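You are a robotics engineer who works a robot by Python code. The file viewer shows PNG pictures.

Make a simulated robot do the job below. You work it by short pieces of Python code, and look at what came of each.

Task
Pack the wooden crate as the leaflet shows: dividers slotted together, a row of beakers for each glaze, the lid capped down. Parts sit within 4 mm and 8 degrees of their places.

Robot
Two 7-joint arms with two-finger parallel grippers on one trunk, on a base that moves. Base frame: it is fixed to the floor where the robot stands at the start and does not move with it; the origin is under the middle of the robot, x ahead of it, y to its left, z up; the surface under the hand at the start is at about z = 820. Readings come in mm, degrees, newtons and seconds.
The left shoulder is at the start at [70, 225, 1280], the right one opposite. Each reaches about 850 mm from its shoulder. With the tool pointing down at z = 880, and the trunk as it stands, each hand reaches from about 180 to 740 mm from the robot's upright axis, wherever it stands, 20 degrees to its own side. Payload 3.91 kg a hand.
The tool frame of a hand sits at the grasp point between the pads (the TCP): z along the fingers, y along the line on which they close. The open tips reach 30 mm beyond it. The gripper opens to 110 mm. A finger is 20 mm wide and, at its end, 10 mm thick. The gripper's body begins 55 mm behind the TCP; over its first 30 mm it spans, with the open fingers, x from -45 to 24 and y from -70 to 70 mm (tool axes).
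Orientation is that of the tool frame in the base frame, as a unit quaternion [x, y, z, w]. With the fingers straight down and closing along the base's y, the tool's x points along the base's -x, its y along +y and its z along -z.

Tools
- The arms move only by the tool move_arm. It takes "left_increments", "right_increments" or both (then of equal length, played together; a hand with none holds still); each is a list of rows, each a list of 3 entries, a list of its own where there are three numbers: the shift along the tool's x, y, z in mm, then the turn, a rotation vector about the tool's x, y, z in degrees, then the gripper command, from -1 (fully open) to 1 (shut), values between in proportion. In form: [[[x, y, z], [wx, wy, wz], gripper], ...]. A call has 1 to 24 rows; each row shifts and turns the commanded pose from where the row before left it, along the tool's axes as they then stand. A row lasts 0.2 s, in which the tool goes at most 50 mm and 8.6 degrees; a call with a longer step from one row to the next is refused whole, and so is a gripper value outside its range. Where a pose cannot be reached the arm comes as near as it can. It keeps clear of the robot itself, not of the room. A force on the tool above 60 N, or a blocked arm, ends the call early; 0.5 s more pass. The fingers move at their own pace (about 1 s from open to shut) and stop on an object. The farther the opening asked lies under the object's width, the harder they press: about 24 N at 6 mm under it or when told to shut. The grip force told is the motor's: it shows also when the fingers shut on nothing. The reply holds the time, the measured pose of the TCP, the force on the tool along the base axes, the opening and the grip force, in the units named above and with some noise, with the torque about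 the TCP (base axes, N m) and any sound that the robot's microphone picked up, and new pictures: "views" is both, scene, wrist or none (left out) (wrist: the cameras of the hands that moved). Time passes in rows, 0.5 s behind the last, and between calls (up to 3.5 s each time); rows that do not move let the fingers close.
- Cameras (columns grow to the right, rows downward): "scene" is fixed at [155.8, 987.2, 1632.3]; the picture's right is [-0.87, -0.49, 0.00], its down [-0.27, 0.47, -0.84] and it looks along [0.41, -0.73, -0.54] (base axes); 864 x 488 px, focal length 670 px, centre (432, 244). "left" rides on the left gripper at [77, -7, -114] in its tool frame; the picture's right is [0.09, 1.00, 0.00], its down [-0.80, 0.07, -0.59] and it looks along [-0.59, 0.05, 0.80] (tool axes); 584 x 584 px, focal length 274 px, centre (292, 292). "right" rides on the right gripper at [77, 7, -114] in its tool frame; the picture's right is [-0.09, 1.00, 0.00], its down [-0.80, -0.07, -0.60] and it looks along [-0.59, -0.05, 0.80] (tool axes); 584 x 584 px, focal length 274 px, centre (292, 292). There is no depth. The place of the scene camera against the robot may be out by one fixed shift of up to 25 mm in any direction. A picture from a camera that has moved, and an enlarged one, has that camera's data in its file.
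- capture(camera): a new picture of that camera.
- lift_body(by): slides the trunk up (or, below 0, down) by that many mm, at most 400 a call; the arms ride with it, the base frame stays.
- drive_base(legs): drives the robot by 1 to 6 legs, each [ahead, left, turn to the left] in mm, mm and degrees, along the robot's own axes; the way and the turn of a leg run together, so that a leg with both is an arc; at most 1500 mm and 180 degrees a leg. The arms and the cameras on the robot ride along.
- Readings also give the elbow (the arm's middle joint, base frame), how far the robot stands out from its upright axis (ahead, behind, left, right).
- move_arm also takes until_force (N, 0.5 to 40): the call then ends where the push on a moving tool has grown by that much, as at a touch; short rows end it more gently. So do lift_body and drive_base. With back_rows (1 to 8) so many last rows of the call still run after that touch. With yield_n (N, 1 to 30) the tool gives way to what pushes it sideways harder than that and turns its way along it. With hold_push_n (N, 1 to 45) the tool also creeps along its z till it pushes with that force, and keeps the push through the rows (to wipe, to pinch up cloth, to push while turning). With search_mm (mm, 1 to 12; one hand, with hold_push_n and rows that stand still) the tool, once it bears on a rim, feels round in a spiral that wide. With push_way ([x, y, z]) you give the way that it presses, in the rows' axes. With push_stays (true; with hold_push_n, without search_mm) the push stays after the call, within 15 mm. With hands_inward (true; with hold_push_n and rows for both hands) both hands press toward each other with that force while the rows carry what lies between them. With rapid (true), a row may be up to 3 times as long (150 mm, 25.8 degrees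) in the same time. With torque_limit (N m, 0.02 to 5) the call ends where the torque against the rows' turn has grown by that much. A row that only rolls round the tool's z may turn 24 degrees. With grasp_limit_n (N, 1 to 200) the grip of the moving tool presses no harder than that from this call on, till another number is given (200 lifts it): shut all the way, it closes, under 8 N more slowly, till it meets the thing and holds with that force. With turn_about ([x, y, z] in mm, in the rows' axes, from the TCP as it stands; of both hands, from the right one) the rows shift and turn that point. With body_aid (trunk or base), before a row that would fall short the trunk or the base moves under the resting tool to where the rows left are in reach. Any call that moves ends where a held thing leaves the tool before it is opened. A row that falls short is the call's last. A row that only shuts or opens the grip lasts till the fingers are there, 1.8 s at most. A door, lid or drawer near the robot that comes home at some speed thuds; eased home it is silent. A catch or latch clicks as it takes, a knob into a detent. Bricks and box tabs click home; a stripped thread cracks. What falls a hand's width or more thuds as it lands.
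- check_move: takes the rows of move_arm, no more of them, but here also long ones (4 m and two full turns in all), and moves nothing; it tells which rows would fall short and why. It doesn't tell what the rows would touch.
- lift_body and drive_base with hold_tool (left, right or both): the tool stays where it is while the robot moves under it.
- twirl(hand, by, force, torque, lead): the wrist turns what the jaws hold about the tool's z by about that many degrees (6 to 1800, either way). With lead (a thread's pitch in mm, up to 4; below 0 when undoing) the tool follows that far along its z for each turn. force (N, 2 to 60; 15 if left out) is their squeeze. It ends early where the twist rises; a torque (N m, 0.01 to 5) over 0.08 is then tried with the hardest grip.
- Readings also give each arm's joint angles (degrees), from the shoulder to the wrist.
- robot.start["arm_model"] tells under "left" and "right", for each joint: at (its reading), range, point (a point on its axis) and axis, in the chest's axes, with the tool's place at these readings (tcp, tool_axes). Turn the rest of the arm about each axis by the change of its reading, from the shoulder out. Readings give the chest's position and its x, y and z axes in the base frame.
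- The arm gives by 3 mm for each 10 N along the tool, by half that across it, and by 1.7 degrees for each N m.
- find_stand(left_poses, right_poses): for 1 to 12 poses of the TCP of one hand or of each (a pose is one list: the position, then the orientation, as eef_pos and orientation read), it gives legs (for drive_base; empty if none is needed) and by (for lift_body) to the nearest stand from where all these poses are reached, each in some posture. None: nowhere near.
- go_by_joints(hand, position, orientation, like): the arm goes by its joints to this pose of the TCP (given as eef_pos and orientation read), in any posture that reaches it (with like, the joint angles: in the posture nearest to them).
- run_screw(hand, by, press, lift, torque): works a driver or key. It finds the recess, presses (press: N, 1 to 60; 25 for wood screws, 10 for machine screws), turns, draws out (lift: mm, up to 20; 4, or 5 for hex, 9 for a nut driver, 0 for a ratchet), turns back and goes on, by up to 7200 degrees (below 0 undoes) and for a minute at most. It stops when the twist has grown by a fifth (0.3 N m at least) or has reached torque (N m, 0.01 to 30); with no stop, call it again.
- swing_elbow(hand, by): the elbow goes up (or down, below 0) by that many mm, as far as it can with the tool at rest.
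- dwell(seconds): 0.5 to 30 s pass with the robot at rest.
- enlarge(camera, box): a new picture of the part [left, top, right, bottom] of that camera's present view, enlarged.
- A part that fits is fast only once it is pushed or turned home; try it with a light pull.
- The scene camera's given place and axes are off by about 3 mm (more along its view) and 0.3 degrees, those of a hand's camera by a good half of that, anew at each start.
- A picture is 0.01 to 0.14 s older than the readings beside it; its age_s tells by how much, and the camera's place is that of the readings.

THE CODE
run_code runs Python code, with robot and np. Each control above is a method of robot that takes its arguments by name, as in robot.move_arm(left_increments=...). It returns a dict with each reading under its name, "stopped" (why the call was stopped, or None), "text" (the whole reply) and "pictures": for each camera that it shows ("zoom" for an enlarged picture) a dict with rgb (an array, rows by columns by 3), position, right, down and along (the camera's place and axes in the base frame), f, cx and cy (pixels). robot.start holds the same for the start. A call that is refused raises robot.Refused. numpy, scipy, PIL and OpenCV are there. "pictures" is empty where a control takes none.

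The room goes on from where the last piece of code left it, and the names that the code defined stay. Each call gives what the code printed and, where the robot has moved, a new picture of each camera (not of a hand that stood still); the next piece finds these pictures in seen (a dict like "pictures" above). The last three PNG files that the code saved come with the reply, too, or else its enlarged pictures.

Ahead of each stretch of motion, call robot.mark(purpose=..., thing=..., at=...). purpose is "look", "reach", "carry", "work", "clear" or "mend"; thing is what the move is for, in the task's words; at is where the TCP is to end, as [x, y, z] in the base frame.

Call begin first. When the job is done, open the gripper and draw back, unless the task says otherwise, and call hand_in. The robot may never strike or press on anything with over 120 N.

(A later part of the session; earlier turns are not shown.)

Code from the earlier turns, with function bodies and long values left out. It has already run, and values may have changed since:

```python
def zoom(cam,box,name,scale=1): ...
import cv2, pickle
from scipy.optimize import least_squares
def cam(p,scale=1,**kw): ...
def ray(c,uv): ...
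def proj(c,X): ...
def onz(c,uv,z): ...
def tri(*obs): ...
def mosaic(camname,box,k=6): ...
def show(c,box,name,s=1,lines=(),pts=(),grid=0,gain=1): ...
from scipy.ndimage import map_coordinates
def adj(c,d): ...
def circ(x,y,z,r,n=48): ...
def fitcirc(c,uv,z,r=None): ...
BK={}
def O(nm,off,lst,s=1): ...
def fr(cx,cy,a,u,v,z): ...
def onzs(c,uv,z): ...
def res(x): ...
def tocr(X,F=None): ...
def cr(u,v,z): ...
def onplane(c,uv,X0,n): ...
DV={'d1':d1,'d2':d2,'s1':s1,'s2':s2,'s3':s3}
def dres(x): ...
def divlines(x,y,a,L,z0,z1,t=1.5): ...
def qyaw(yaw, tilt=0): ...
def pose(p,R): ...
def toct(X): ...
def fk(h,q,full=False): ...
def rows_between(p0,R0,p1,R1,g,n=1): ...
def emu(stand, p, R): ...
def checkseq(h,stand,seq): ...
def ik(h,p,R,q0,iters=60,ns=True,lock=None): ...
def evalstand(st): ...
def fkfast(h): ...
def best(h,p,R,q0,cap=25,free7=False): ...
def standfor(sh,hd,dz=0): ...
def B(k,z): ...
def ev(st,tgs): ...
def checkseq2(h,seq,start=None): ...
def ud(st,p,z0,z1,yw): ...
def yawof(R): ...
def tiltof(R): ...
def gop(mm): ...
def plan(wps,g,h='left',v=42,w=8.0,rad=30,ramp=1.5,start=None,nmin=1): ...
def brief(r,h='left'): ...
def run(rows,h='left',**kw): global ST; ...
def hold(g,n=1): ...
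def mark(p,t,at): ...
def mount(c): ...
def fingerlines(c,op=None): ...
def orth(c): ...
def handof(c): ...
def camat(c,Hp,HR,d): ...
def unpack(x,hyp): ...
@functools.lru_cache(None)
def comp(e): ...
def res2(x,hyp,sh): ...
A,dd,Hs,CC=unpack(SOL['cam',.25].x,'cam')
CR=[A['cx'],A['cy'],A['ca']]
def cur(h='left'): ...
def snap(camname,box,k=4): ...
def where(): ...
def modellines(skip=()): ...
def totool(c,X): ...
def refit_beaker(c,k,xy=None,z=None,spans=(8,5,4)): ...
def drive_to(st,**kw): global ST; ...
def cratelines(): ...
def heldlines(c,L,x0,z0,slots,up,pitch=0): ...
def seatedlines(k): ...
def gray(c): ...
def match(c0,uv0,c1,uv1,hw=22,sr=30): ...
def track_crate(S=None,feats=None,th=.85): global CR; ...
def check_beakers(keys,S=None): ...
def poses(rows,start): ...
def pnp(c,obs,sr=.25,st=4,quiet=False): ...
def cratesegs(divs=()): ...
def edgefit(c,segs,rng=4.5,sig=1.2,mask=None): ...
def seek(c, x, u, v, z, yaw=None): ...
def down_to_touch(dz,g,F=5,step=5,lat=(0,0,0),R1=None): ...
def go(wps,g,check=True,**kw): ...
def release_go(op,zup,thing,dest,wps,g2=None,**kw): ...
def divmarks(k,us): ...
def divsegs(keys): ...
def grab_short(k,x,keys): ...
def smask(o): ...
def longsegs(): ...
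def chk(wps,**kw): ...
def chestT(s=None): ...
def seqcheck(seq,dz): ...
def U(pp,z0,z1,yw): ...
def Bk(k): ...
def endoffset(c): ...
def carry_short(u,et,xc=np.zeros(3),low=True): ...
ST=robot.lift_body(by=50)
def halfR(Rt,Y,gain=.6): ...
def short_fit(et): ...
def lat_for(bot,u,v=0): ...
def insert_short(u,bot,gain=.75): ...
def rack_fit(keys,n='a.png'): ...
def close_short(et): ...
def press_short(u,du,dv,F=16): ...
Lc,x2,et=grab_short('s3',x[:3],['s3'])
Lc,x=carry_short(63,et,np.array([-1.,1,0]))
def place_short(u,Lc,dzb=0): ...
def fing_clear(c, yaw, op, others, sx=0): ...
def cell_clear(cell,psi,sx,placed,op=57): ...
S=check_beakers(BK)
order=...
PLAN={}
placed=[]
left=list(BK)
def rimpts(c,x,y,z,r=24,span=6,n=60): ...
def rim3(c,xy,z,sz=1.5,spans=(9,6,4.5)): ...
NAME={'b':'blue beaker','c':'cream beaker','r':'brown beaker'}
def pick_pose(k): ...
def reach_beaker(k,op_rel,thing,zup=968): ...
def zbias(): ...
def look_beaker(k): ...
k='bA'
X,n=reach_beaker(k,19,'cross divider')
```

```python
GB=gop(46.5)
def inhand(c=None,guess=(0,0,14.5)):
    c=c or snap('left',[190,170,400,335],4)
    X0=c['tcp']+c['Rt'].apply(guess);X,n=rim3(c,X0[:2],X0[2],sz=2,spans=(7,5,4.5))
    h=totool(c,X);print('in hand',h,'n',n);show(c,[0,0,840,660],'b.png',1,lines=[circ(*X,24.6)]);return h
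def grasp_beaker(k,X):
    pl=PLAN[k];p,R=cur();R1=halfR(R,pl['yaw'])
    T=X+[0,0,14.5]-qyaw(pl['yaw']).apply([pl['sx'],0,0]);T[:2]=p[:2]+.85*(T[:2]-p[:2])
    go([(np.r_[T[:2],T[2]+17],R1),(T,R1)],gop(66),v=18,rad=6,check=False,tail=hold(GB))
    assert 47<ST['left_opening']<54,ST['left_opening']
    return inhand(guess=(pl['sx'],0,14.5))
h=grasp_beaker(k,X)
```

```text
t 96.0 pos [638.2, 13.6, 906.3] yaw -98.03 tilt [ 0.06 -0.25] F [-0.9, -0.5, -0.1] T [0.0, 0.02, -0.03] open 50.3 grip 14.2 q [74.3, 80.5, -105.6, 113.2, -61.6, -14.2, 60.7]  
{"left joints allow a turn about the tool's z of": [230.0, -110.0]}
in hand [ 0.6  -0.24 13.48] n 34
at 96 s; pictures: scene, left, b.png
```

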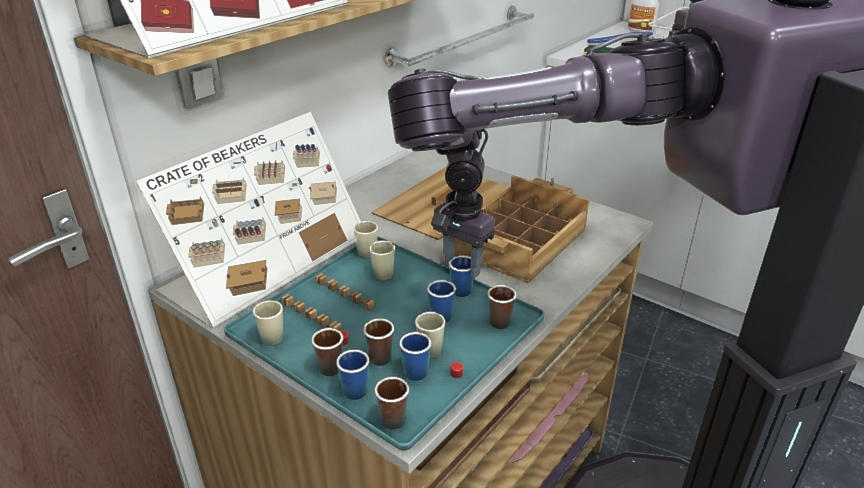

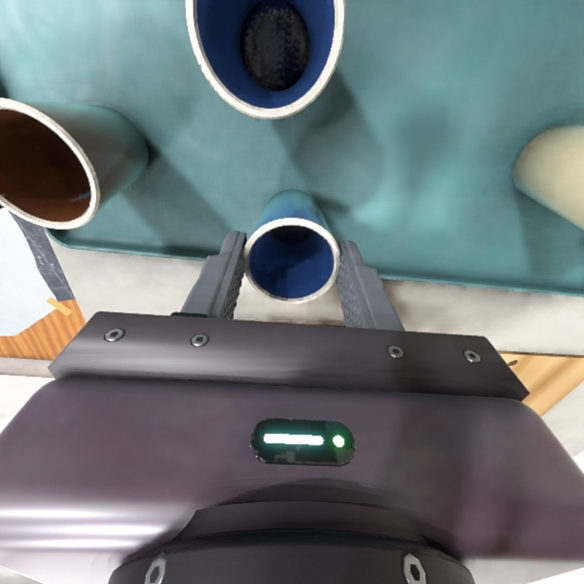

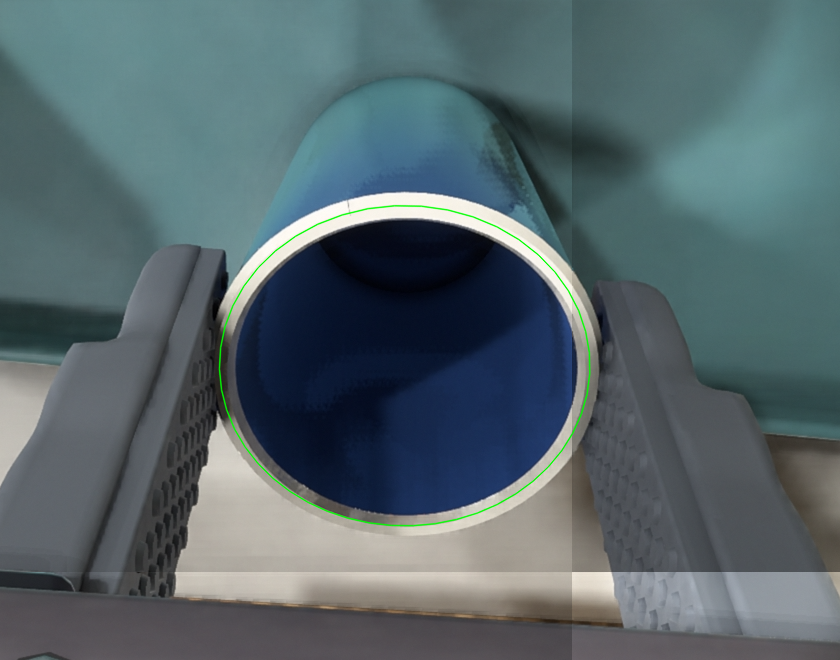

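```python
GB=gop(45);PLACED={}
def shortsegs():
    z=A['zf']+42
    return [(cr(u+t,-86,z),cr(u+t,86,z),5,1) for u in(-63,0,63) for t in(-1.5,1.5)]
def hullmask(c,objs):
    k=c['f']/274.3;M=np.zeros((584,584),np.uint8)
    for Xs in objs:
        Xs=Xs[(Xs-c['position'])@c['along']>10]
        if len(Xs)<3: continue
        o=(proj(c,Xs)-[c['cx'],c['cy']])/k+292
        cv2.fillConvexPoly(M,cv2.convexHull(np.clip(o,-3000,3000).astype(np.int32)),1)
    M=cv2.dilate(M,np.ones((9,9),np.uint8))
    return lambda o:M[np.clip(o[:,1].astype(int),0,583),np.clip(o[:,0].astype(int),0,583)]>0
def fingerboxes(c):
    op=c['open']/2
    return [c['tcp']+c['Rt'].apply([[x,s*y,z] for x in(-11,11) for y in(op,op+17) for z in(-55,31)]) for s in(-1,1)]
def beakerhull(X): return np.r_[circ(X[0],X[1],X[2],26.5,16),circ(X[0],X[1],X[2]-68.5,20.5,16)]
ZR=A['zf']+68.5
def crate_fit(h=None,name='a.png'):
    c=snap('left',[0,0,584,335],3)
    objs=fingerboxes(c)+[beakerhull(cr(*q,ZR)) for q in PLACED.values()]
    if h is not None: objs.append(beakerhull(c['tcp']+c['Rt'].apply(h)))
    d,x=edgefit(c,cratesegs()+longsegs()+shortsegs(),mask=hullmask(c,objs))
    L=cratelines()+[[a,b] for a,b,_,_ in shortsegs()]+[circ(*cr(*q,ZR),24.6) for q in PLACED.values()]
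    h2=None
    if h is not None:
        X0=d['tcp']+d['Rt'].apply(h);X,n=rim3(d,X0[:2],X0[2],sz=.7,spans=(6,4.5));h2=totool(d,X);print('in hand',h2,n,'rim in crate',tocr(X))
        L.append({'c':(255,0,0),'p':circ(*X,24.6)})
    show(d,[0,0,1752,1005],name,.75,lines=L)
    return d,x,h2
XC=np.array([.8,0,0])
def carry_beaker(k,h,zc=1012):
    pl=PLAN[k];p,R=cur();R1=qyaw(CR[2]+pl['psi']);T=cr(*pl['cell'],0)-R1.apply([h[0],h[1],0])-XC
    mark('carry',NAME[k[0]],[T[0],T[1],ZR+h[2]])
    go([([p[0],p[1],zc],R),([T[0],T[1],zc],R1),([T[0],T[1],ZR+h[2]+40],R1)],GB,rad=[26,22],v=38)
    return crate_fit(h)
Lc,x,h=carry_beaker(k,h)
```

```text
t 100.2 pos [667.8, -329.7, 948.4] yaw -98.03 tilt [ 0.15 -0.17] F [1.1, -0.7, 0.1] T [0.01, 0.0, -0.01] open 50.2 grip 23.3 q [90.7, 15.0, -116.1, 63.2, -66.5, 11.8, 81.9]  
{"left joints allow a turn about the tool's z of": [270.0, -100.0]}
corr [ 0.5  -0.91  0.32  0.14 -0.06 -0.08] score 0.61 (median 0.30) n 608 | true hand in crate [-95.84  64.07 949.32] yaw-crate -90.42 tilt [ 0.07 -0.01]
in hand [ 0.63 -0.28 13.47] 38 rim in crate [-95.21  63.81 935.85]
at 100 s; pictures: scene, left, a.png
```

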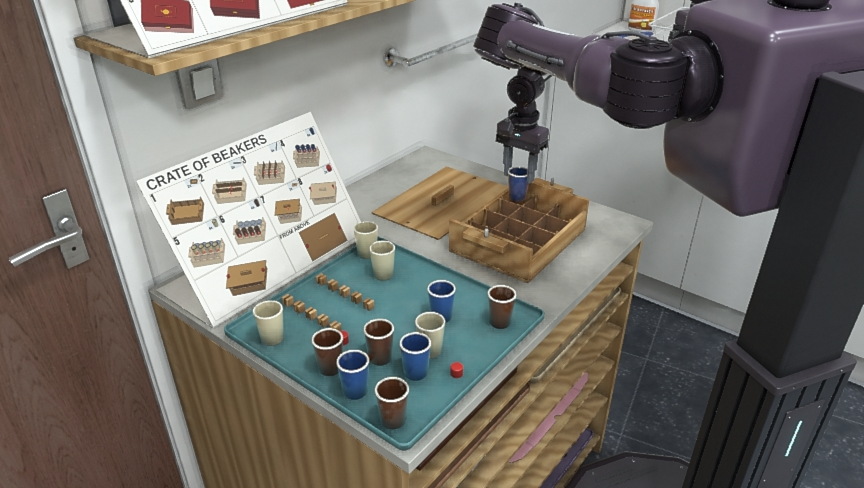

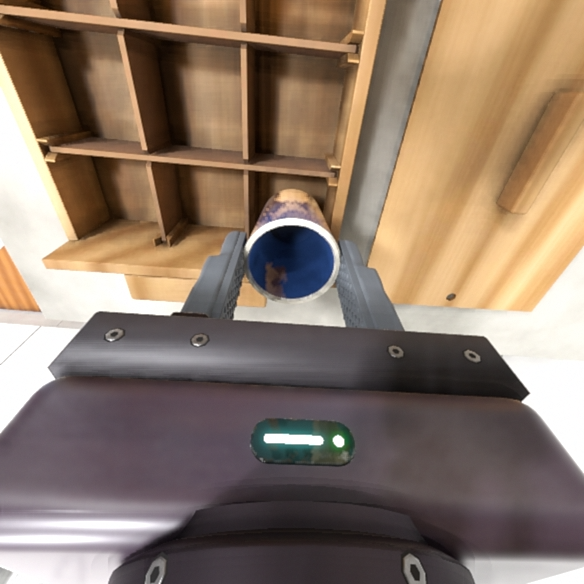

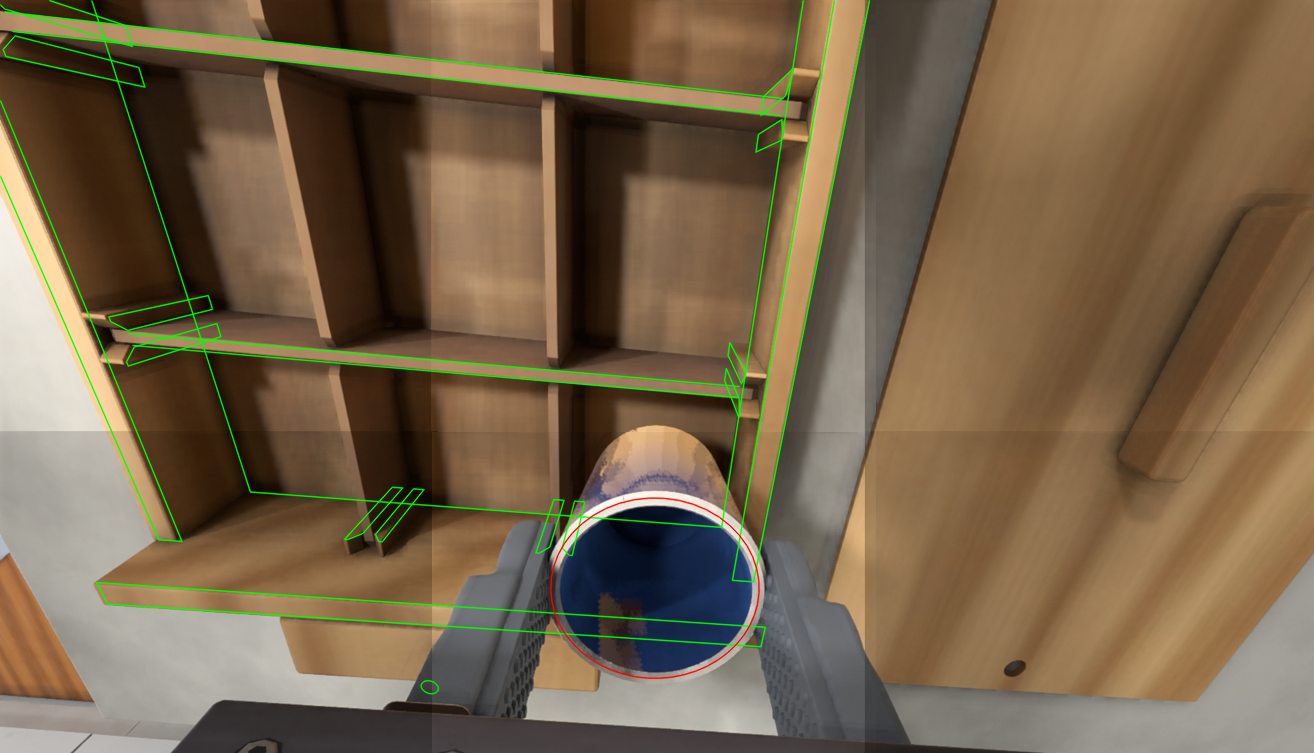

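```python
def scene_rims(cells,name='b.png',S=None):
    S=S or snap('scene',[440,165,600,290],6);track_crate(S);out={};L=[]
    for k,q in cells.items():
        X=cr(*q,ZR);r_=refit_beaker(S,k,X[:2],ZR,spans=(7,4.5))
        if r_ is None or r_[1]<12: print(k,'not seen');continue
        out[k]=tocr(np.r_[r_[0],ZR])[:2];L.append(circ(*r_[0],ZR,24.6))
    print(' '.join('%s %+.1f,%+.1f'%(k,*(v-PLAN[k]['cell'])) for k,v in out.items()))
    show(S,[0,0,960,750],name,1,lines=L);return out
def set_beaker(k,Lc,h,cell=None):
    pl=PLAN[k];cell=cell or pl['cell'];X=tocr(Lc['tcp']+Lc['Rt'].apply(h));p,R=cur()
    l=(cr(*cell,0)-cr(X[0],X[1],0))*.8;dz=X[2]-ZR
    go([(p+l+[0,0,-10],R),(p+l+[0,0,-dz-4],R)],GB,v=5,rad=3,ramp=0,until_force=3.5,check=False)
    Lc,x,h2=crate_fit(h)
    out=scene_rims({**PLACED,k:cell})
    return Lc,h2,out
Lc,h,out=set_beaker(k,Lc,h)
```

```text
t 102.3 pos [666.0, -330.5, 909.4] yaw -97.70 tilt [0. 0.] F [0.7, 1.3, 1.8] T [-0.01, 0.04, -0.03] open 50.2 grip 23.2 q [86.0, 12.9, -117.2, 58.3, -63.4, 10.7, 80.7]  
{"left joints allow a turn about the tool's z of": [270.0, -110.0]}
corr [ 1.37 -0.34  1.22  0.06  0.07 -0.13] score 0.58 (median 0.28) n 460 | true hand in crate [-95.42  63.83 909.65] yaw-crate -89.96 tilt [-0.19  0.12]
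in hand [ 0.52 -0.25 13.71] 47 rim in crate [-94.88  63.53 895.94]
crate [ 616.18 -226.37   -7.57] moved [ 1.51 -0.83 -0.03] n 6 rms 0.21
bA +0.2,+0.6
at 102 s; pictures: scene, left, a.png, b.png
```

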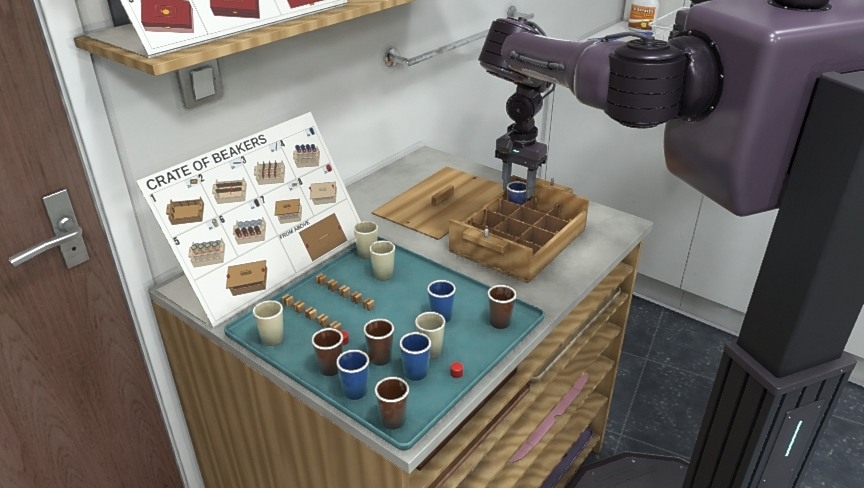

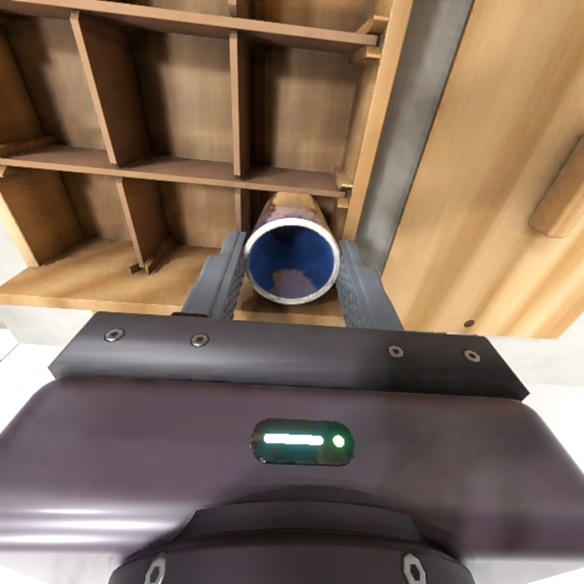

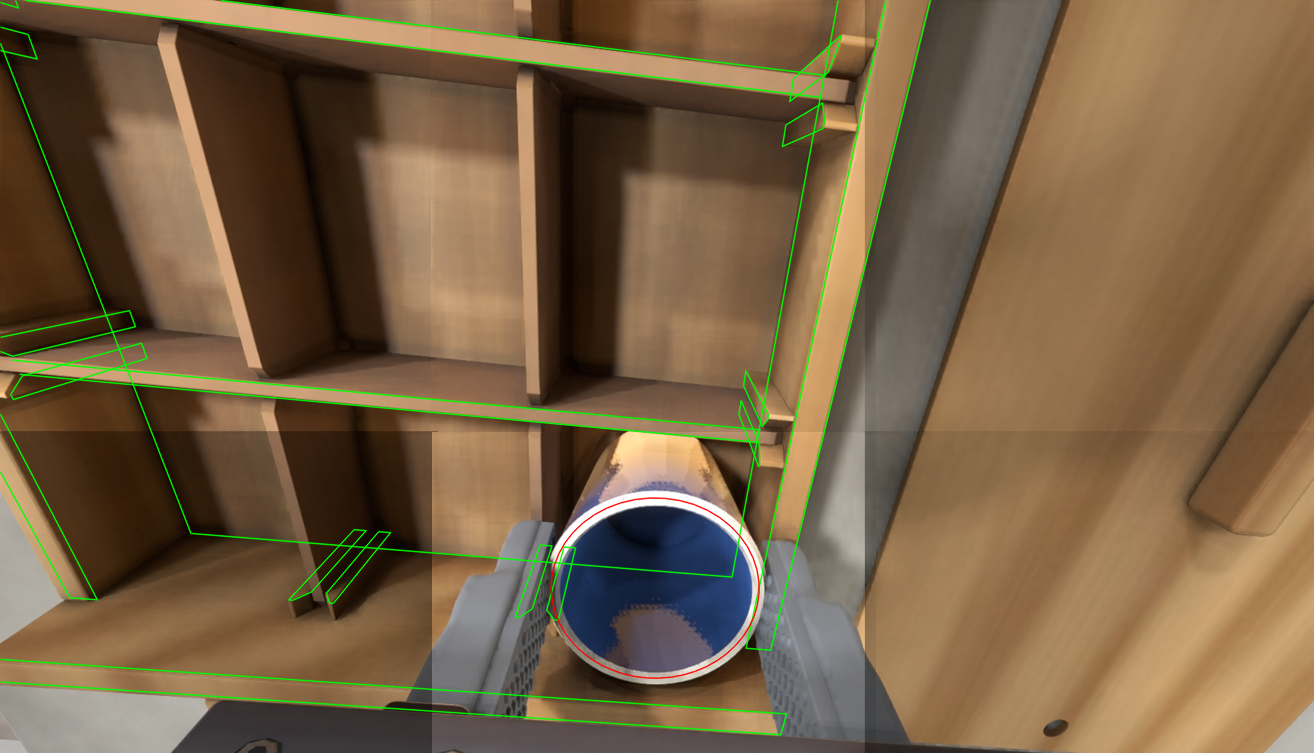

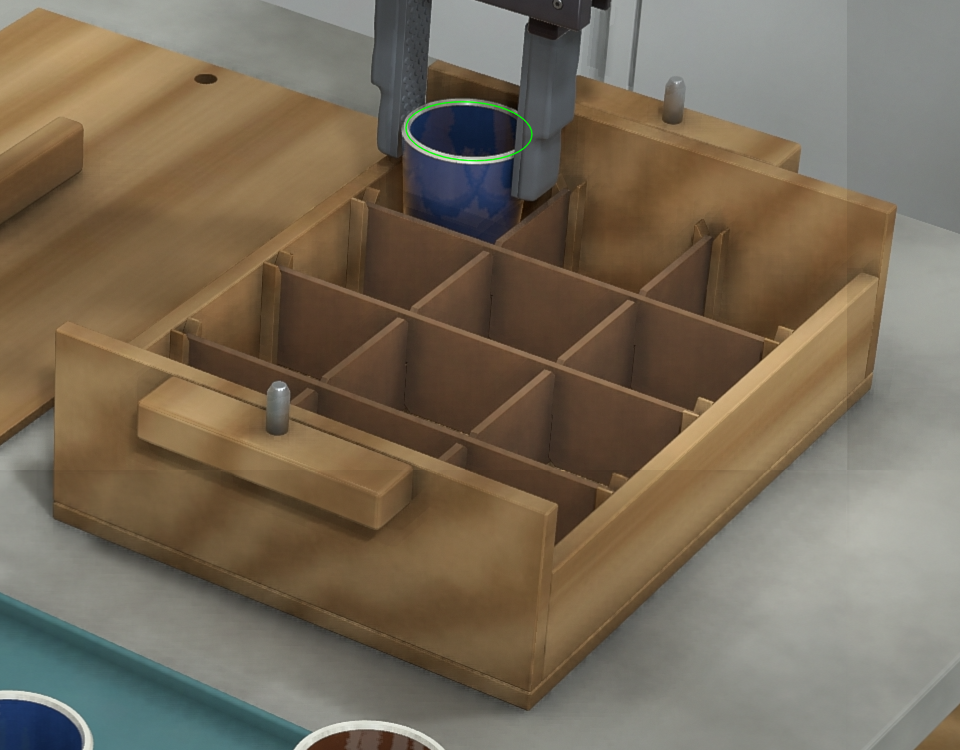

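```python
LEFT=[q for q in BK if q!='bA']
def precheck():
    S=snap('scene',[240,210,530,435],4);o=[];bad=[]
    for k in LEFT:
        q=refit_beaker(S,k,spans=(6,4.5))
        if q is None or q[1]<14: o.append(k+':?');bad.append(k);continue
        d=q[0]-Bk(k);o.append('%s:%+.1f,%+.1f(%d)'%(k,*d,q[1]))
        if np.abs(d).max()>1.5: bad.append(k)
    print(' '.join(o));show(S,[0,0,1160,900],'c.png',.8,lines=modellines(list(DV)+[q for q in BK if q not in LEFT]));return bad
def do_beaker(prev,k,op_rel):
    global out,Lc,h
    bad=precheck();assert not bad,bad
    PLACED[prev]=tuple(out[prev]) if prev in out else PLAN[prev]['cell']
    X,n=reach_beaker(k,op_rel,NAME[prev[0]])
    assert n>=22 and np.abs(X[:2]-Bk(k)).max()<4.5
    LEFT.remove(k)
    h=grasp_beaker(k,X);assert abs(h[0]-PLAN[k]['sx'])<2.6 and 10<h[2]<18
    Lc,x,h=carry_beaker(k,h)
    Xc=tocr(Lc['tcp']+Lc['Rt'].apply(h));assert np.abs(Xc[:2]-PLAN[k]['cell']).max()<6 and np.abs(x[:3]).max()<4
    Lc,h,out=set_beaker(k,Lc,h)
do_beaker('bA','bB',62)
```

```text
cA:+0.1,+0.3(40) cB:+0.1,+0.3(58) cC:-0.0,+0.3(60) cD:+0.0,+0.1(60) bB:+0.1,+0.1(60) bC:+0.0,+0.0(60) bD:-0.0,+0.0(60) rA:+0.0,+0.1(60) rB:+0.0,+0.1(60) rC:-0.0,+0.1(60) rD:-0.0,+0.1(60)
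t 103.1 pos [665.2, -328.3, 908.5] yaw -97.54 tilt [0. 0.] F [0.1, -0.3, 0.2] T [0.02, -0.01, -0.01] open 62.4 grip 0.1 q [85.9, 13.0, -117.2, 58.4, -63.4, 10.6, 80.8]  
{"left joints allow a turn about the tool's z of": [270.0, -110.0]}
t 106.5 pos [636.6, 111.4, 939.6] yaw -98.11 tilt [-0.08  0.09] F [0.2, 0.8, 0.1] T [0.0, -0.01, 0.01] open 66.2 grip 0.1 q [96.5, 101.9, -122.2, 117.5, -67.3, -12.9, 44.6]  
{"left joints allow a turn about the tool's z of": [210.0, -130.0]}
bB rim at [634.14 107.46 893.15] n 57 vs model [-0.57 -0.08  0.33]
t 108.4 pos [634.8, 106.1, 906.7] yaw -98.44 tilt [-0.26 -0.22] F [0.3, 0.2, 0.0] T [-0.06, 0.0, 0.02] open 51.2 grip 14.9 q [92.8, 97.5, -126.6, 114.6, -58.6, -13.6, 44.0]  
{"left joints allow a turn about the tool's z of": [210.0, -130.0]}
in hand [ 1.04 -0.56 11.83] n 48
t 112.1 pos [675.1, -268.2, 946.7] yaw -97.54 tilt [0.09 0.08] F [-0.3, 0.0, -0.6] T [-0.02, -0.03, -0.03] open 50.9 grip 23.4 q [90.4, 27.2, -114.3, 75.8, -66.5, 5.7, 81.6]  
{"left joints allow a turn about the tool's z of": [270.0, -100.0]}
corr [ 0.24 -0.53  1.56 -0.07 -0.19  0.03] score 0.62 (median 0.32) n 679 | true hand in crate [-33.24  64.32 946.62] yaw-crate -89.76 tilt [0.36 0.18]
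in hand [ 0.74 -0.27 12.89] 51 rim in crate [-32.46  64.12 933.73]
t 114.6 pos [673.3, -269.0, 909.6] yaw -97.54 tilt [0.01 0.16] F [-0.6, -0.1, -0.4] T [0.01, 0.0, -0.02] open 50.9 grip 23.6 q [87.8, 24.8, -118.0, 72.5, -61.6, 6.2, 81.6] STOP stopped in row 9 (left hand): the force on the tool changed by as much as was asked; the commanded pose now lies on the row's line, as far along as the tool got
{"left joints allow a turn about the tool's z of": [270.0, -100.0]}
corr [-0.29  0.2   1.33 -0.1   0.12 -0.12] score 0.62 (median 0.29) n 511 | true hand in crate [-33.5   63.23 909.22] yaw-crate -89.95 tilt [-0.07  0.13]
in hand [ 0.65 -0.19 13.04] 52 rim in crate [-32.83  63.02 896.18]
crate [ 616.12 -226.24   -7.54] moved [ 1.45 -0.69 -0.  ] n 7 rms 0.56
bA +0.6,+0.6 bB -0.8,+0.1
at 115 s; pictures: scene, left, c.png, a.png, b.png
```

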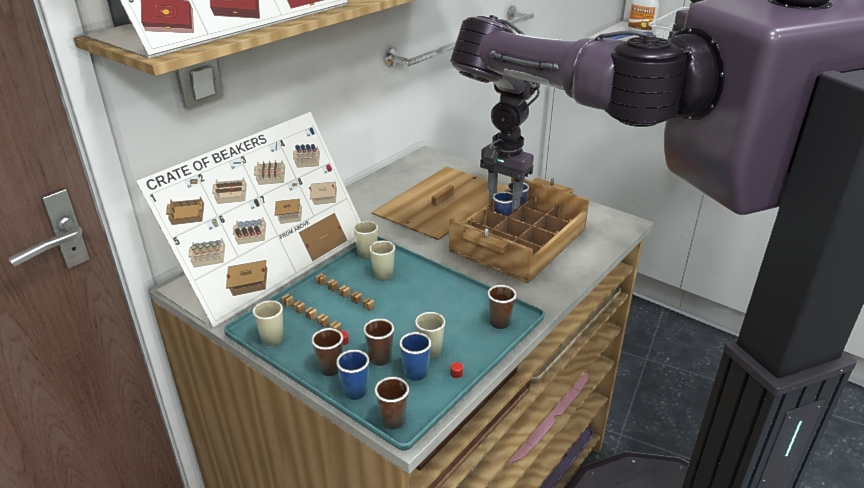

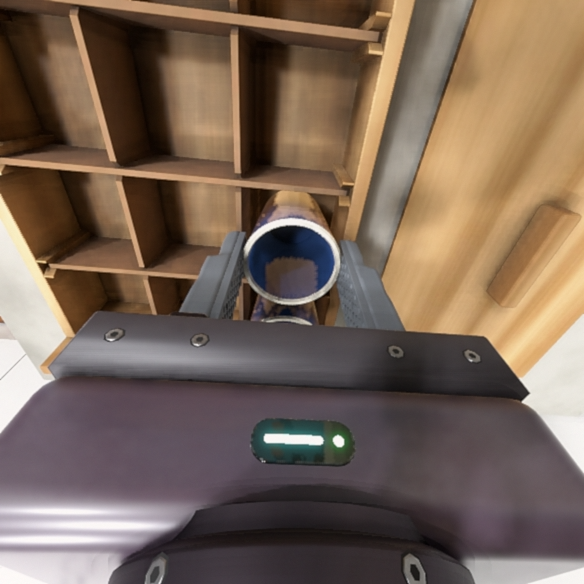

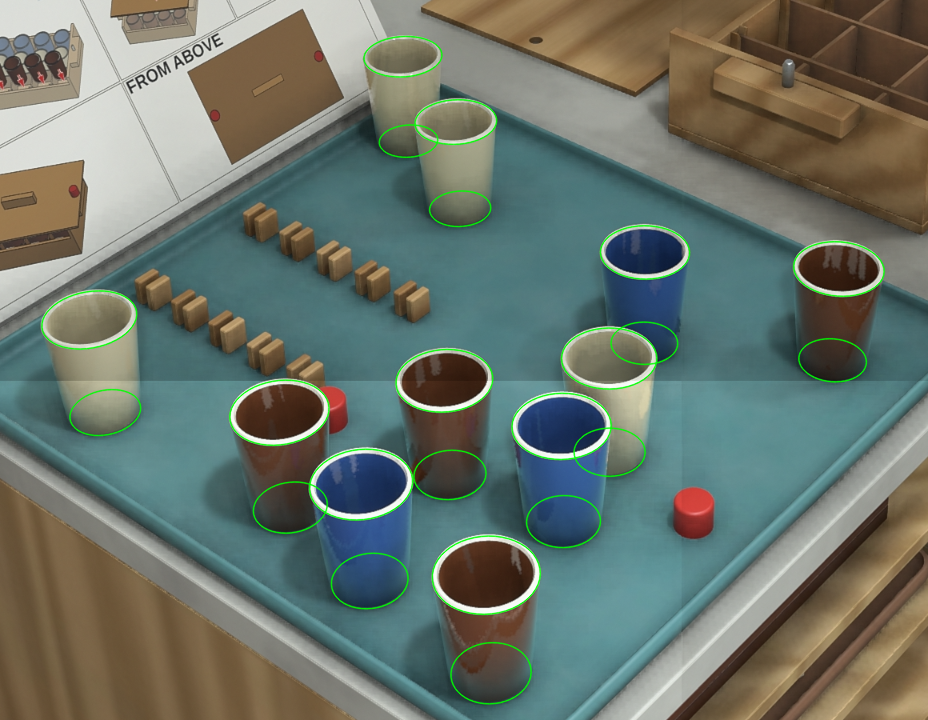

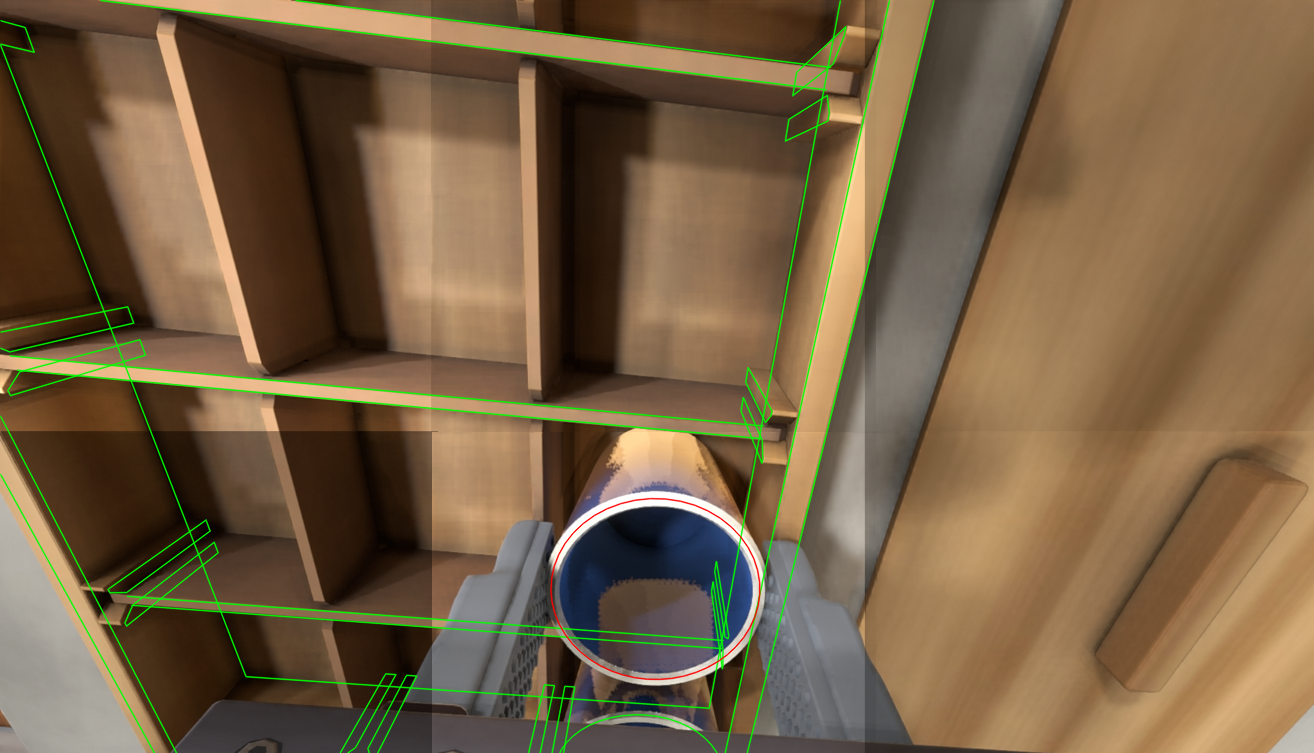

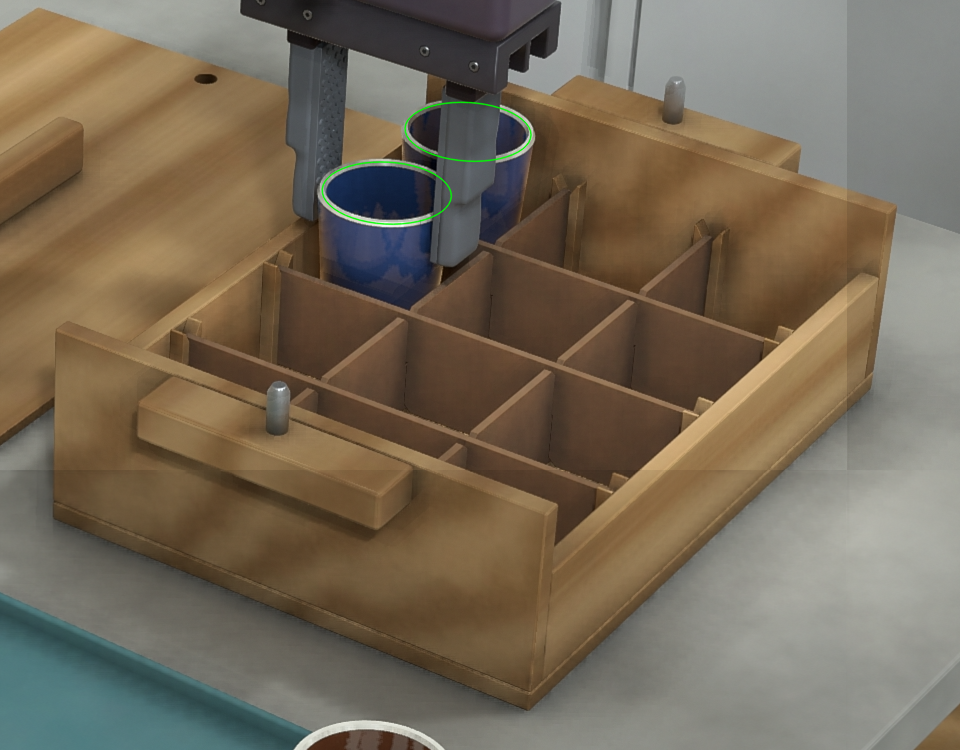

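```python
do_beaker('bB','bC',62)
```

```text
cA:+0.1,+0.3(40) cB:+0.1,+0.2(58) cC:-0.0,+0.3(60) cD:+0.0,+0.1(60) bC:+0.0,+0.0(60) bD:-0.0,+0.0(60) rA:+0.0,+0.1(60) rB:+0.0,+0.0(60) rC:-0.0,+0.1(60) rD:+0.0,+0.1(60)
t 115.4 pos [674.2, -266.8, 909.2] yaw -97.54 tilt [0.01 0.16] F [0.1, 0.5, 0.2] T [0.03, -0.02, 0.01] open 61.9 grip 0.1 q [87.8, 25.0, -118.0, 72.8, -61.6, 6.1, 81.7]  
{"left joints allow a turn about the tool's z of": [270.0, -100.0]}
t 119.3 pos [603.6, 261.9, 938.1] yaw -122.10 tilt [-0.16  0.04] F [-0.1, -0.6, -0.6] T [0.02, -0.01, -0.01] open 65.8 grip 0.1 q [88.3, 126.5, -115.0, 113.2, -65.2, -9.2, -8.3]  
{"left joints allow a turn about the tool's z of": [170.0, -180.0]}
bC rim at [599.65 260.79 893.23] n 53 vs model [-0.4  -1.54  0.41]
t 122.5 pos [597.1, 262.1, 909.5] yaw -122.26 tilt [-0.1  -0.06] F [-0.2, -0.1, 0.1] T [0.0, -0.03, -0.01] open 50.5 grip 23.5 q [88.2, 124.8, -121.4, 111.2, -58.5, -10.3, -9.6]  
{"left joints allow a turn about the tool's z of": [170.0, -190.0]}
in hand [-1.12 -0.55 14.35] n 47
t 126.5 pos [679.1, -201.1, 951.6] yaw -97.70 tilt [ 0.06 -0.25] F [0.7, 0.2, -0.3] T [-0.01, -0.03, -0.02] open 50.5 grip 23.0 q [93.0, 40.0, -116.1, 88.6, -65.5, 2.7, 80.2]  
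{"left joints allow a turn about the tool's z of": [260.0, -100.0]}
corr [ 0.44 -0.09  0.06 -0.05  0.08 -0.01] score 0.62 (median 0.33) n 713 | true hand in crate [ 33.93  60.89 949.9 ] yaw-crate -90.10 tilt [-0.04 -0.22]
in hand [-1.01 -0.47 14.51] 47 rim in crate [ 32.87  60.42 935.4 ]
t 129.0 pos [682.0, -203.7, 911.0] yaw -97.87 tilt [ 0.06 -0.25] F [-0.3, -0.8, 0.2] T [-0.02, 0.04, 0.02] open 50.5 grip 23.1 q [88.0, 37.5, -116.8, 83.5, -61.7, 1.3, 78.3] STOP stopped in row 9 (left hand): the force on the tool changed by as much as was asked; the commanded pose now lies on the row's line, as far along as the tool got
{"left joints allow a turn about the tool's z of": [260.0, -100.0]}
corr [ 1.32 -0.41 -1.    0.08  0.16 -0.16] score 0.59 (median 0.31) n 531 | true hand in crate [ 30.4   63.18 911.  ] yaw-crate -90.37 tilt [-0.23  0.01]
in hand [-1.44 -0.31 15.38] 48 rim in crate [ 28.95  62.8  895.62]
crate [ 616.13 -226.3    -7.55] moved [ 1.46 -0.76 -0.01] n 7 rms 0.45
bA +0.6,+0.7 bB +0.6,+0.0 bC -1.5,-0.2
at 129 s; pictures: scene, left, c.png, a.png, b.png
```

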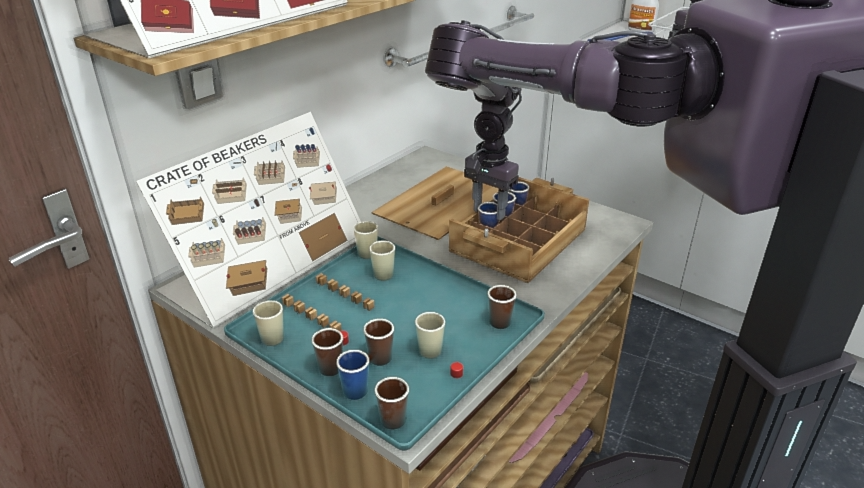

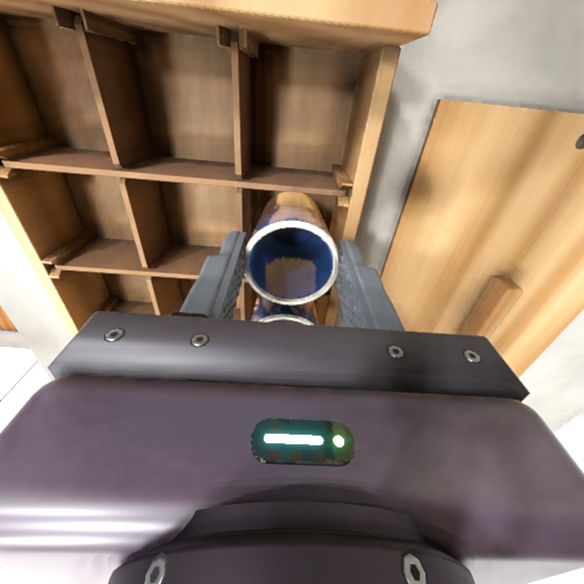

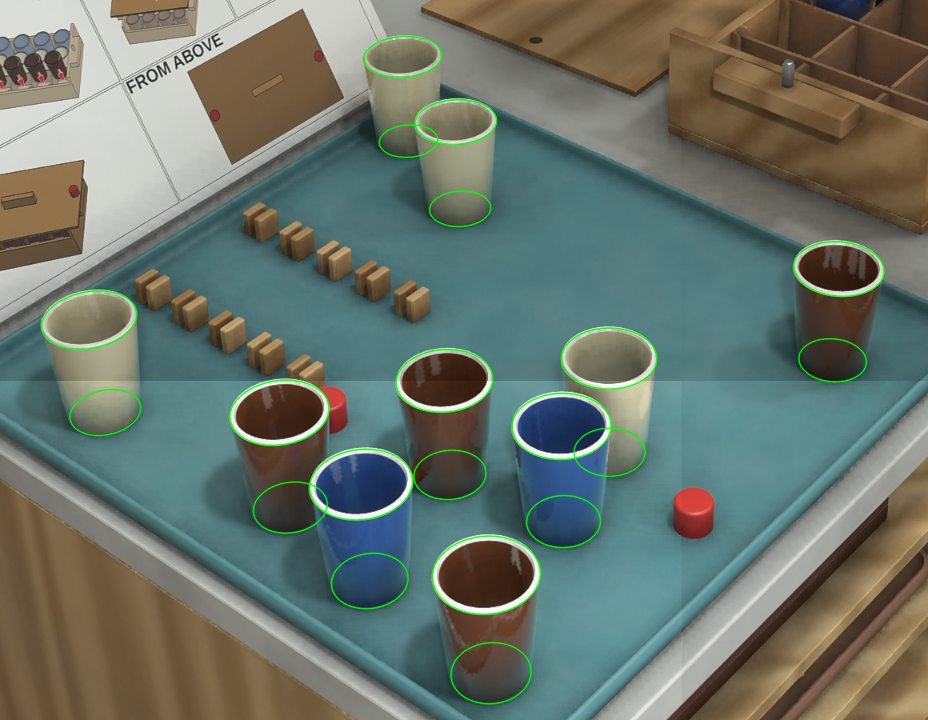

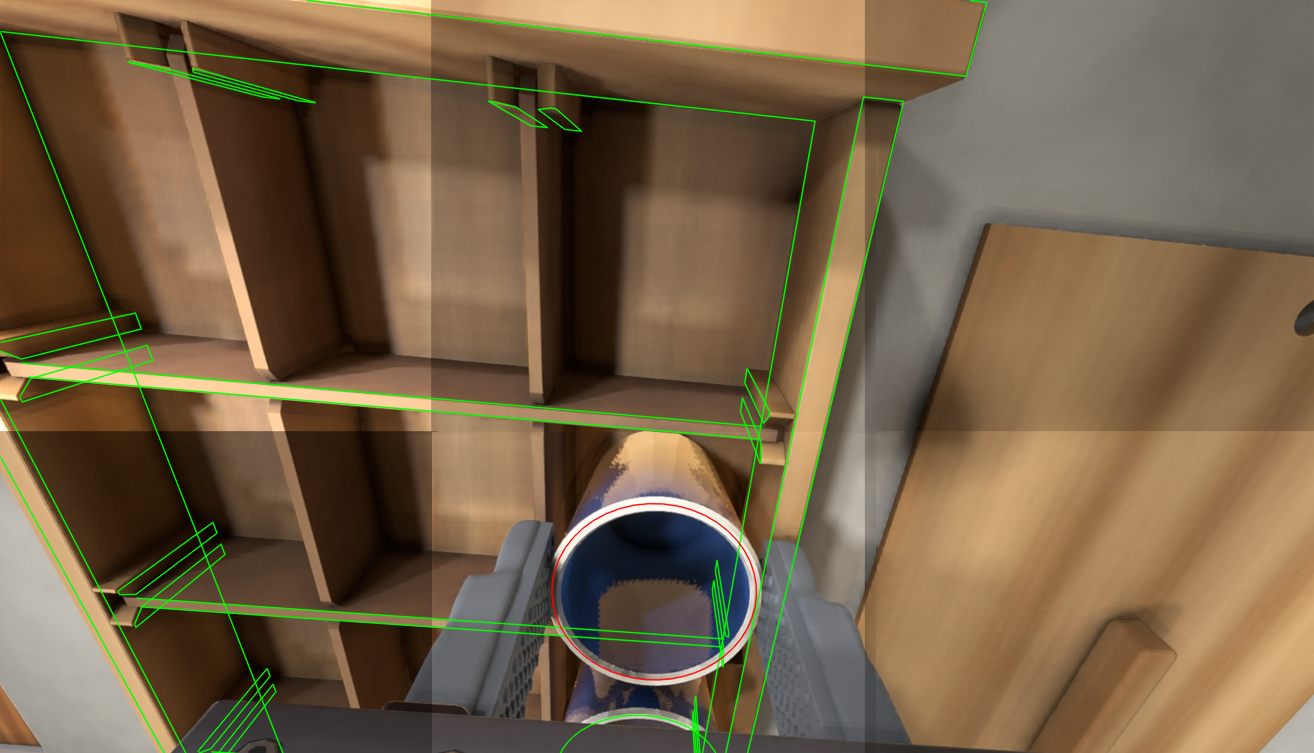

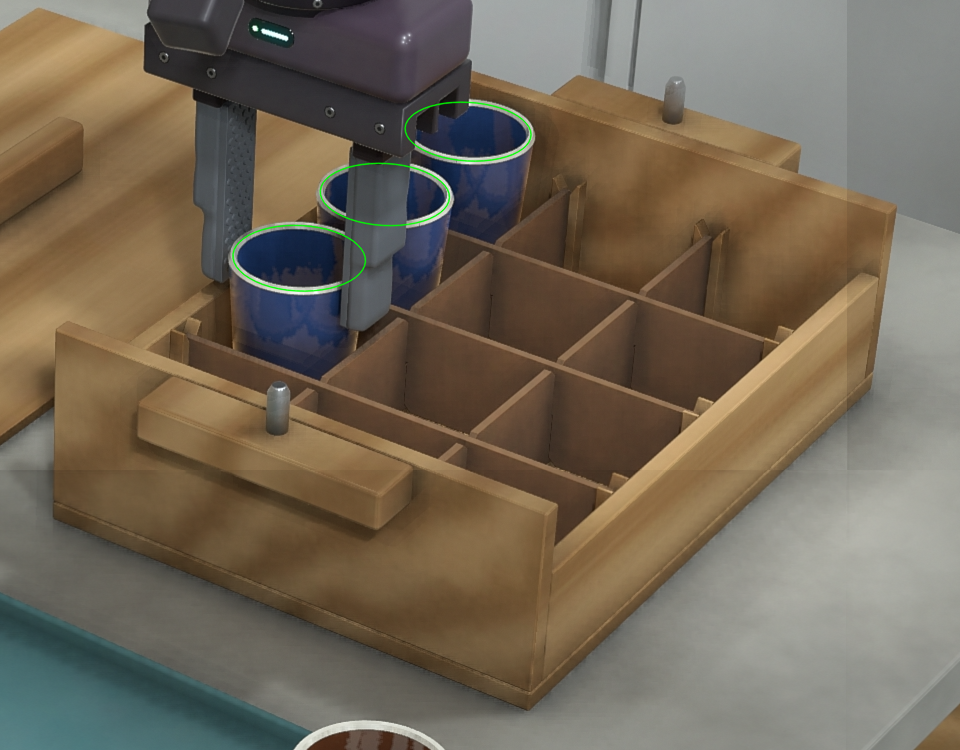

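```python
do_beaker('bC','bD',62)
```

```text
cA:+0.1,+0.3(35) cB:+0.1,+0.3(59) cC:-0.0,+0.3(60) cD:+0.0,+0.1(60) bD:-0.1,+0.0(60) rA:+0.0,+0.1(60) rB:+0.0,+0.0(60) rC:-0.0,+0.1(60) rD:-0.0,+0.1(60)
t 130.4 pos [682.9, -202.8, 911.8] yaw -97.87 tilt [ 0.06 -0.25] F [-0.1, -0.9, 0.0] T [0.0, 0.0, 0.02] open 61.5 grip 0.0 q [88.1, 37.7, -116.8, 83.7, -61.7, 1.4, 78.2]  
{"left joints allow a turn about the tool's z of": [260.0, -100.0]}
t 134.3 pos [667.6, 349.9, 938.6] yaw -77.09 tilt [0.05 0.25] F [-0.3, 0.3, -0.3] T [0.01, 0.0, 0.01] open 65.5 grip 0.0 q [88.7, 119.7, -113.6, 89.7, -65.1, 0.5, 22.3]  
{"left joints allow a turn about the tool's z of": [210.0, -160.0]}
bD rim at [666.79 349.45 891.95] n 60 vs model [ 0.48 -0.48 -0.87]
t 136.8 pos [664.0, 347.9, 908.0] yaw -77.18 tilt [-0.3 -0.2] F [-0.2, 0.3, 0.5] T [0.04, 0.0, 0.03] open 49.7 grip 19.3 q [89.5, 117.2, -120.3, 87.5, -59.2, 1.7, 22.8]  
{"left joints allow a turn about the tool's z of": [210.0, -160.0]}
in hand [-0.86 -0.37 14.24] n 50
t 140.9 pos [687.1, -141.2, 954.1] yaw -97.54 tilt [ 0.46 -0.36] F [0.1, 1.0, -0.5] T [0.0, 0.03, 0.0] open 49.7 grip 18.8 q [89.2, 52.0, -110.5, 95.3, -68.5, -3.0, 74.6]  
{"left joints allow a turn about the tool's z of": [250.0, -100.0]}
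corr [ 1.35 -0.81  0.3  -0.24 -0.23  0.11] score 0.58 (median 0.30) n 470 | true hand in crate [ 93.78  60.59 953.51] yaw-crate -89.82 tilt [ 0.65 -0.41]
in hand [-0.5  -0.39 13.32] 43 rim in crate [ 93.21  60.36 940.18]
t 143.5 pos [689.0, -141.3, 909.0] yaw -97.54 tilt [ 0.39 -0.27] F [-0.3, 0.5, 0.3] T [0.02, 0.07, -0.01] open 49.7 grip 18.7 q [83.8, 49.8, -111.4, 90.5, -63.4, -4.7, 72.2] STOP stopped in row 10 (left hand): the force on the tool changed by as much as was asked; the commanded pose now lies on the row's line, as far along as the tool got
{"left joints allow a turn about the tool's z of": [250.0, -110.0]}
corr [ 0.25 -1.01 -0.32 -0.24 -0.31  0.14] score 0.54 (median 0.26) n 330 | true hand in crate [ 94.69  61.18 909.97] yaw-crate -89.83 tilt [ 0.77 -0.39]
in hand [-0.65 -0.32 13.46] 45 rim in crate [ 93.98  61.06 896.51]
crate [ 616.18 -226.3    -7.55] moved [ 1.51 -0.75 -0.01] n 7 rms 0.36
bA +0.6,+0.7 bB +0.5,+0.0 bC -1.0,+0.5 bD -0.2,-1.4
at 143 s; pictures: scene, left, c.png, a.png, b.png
```

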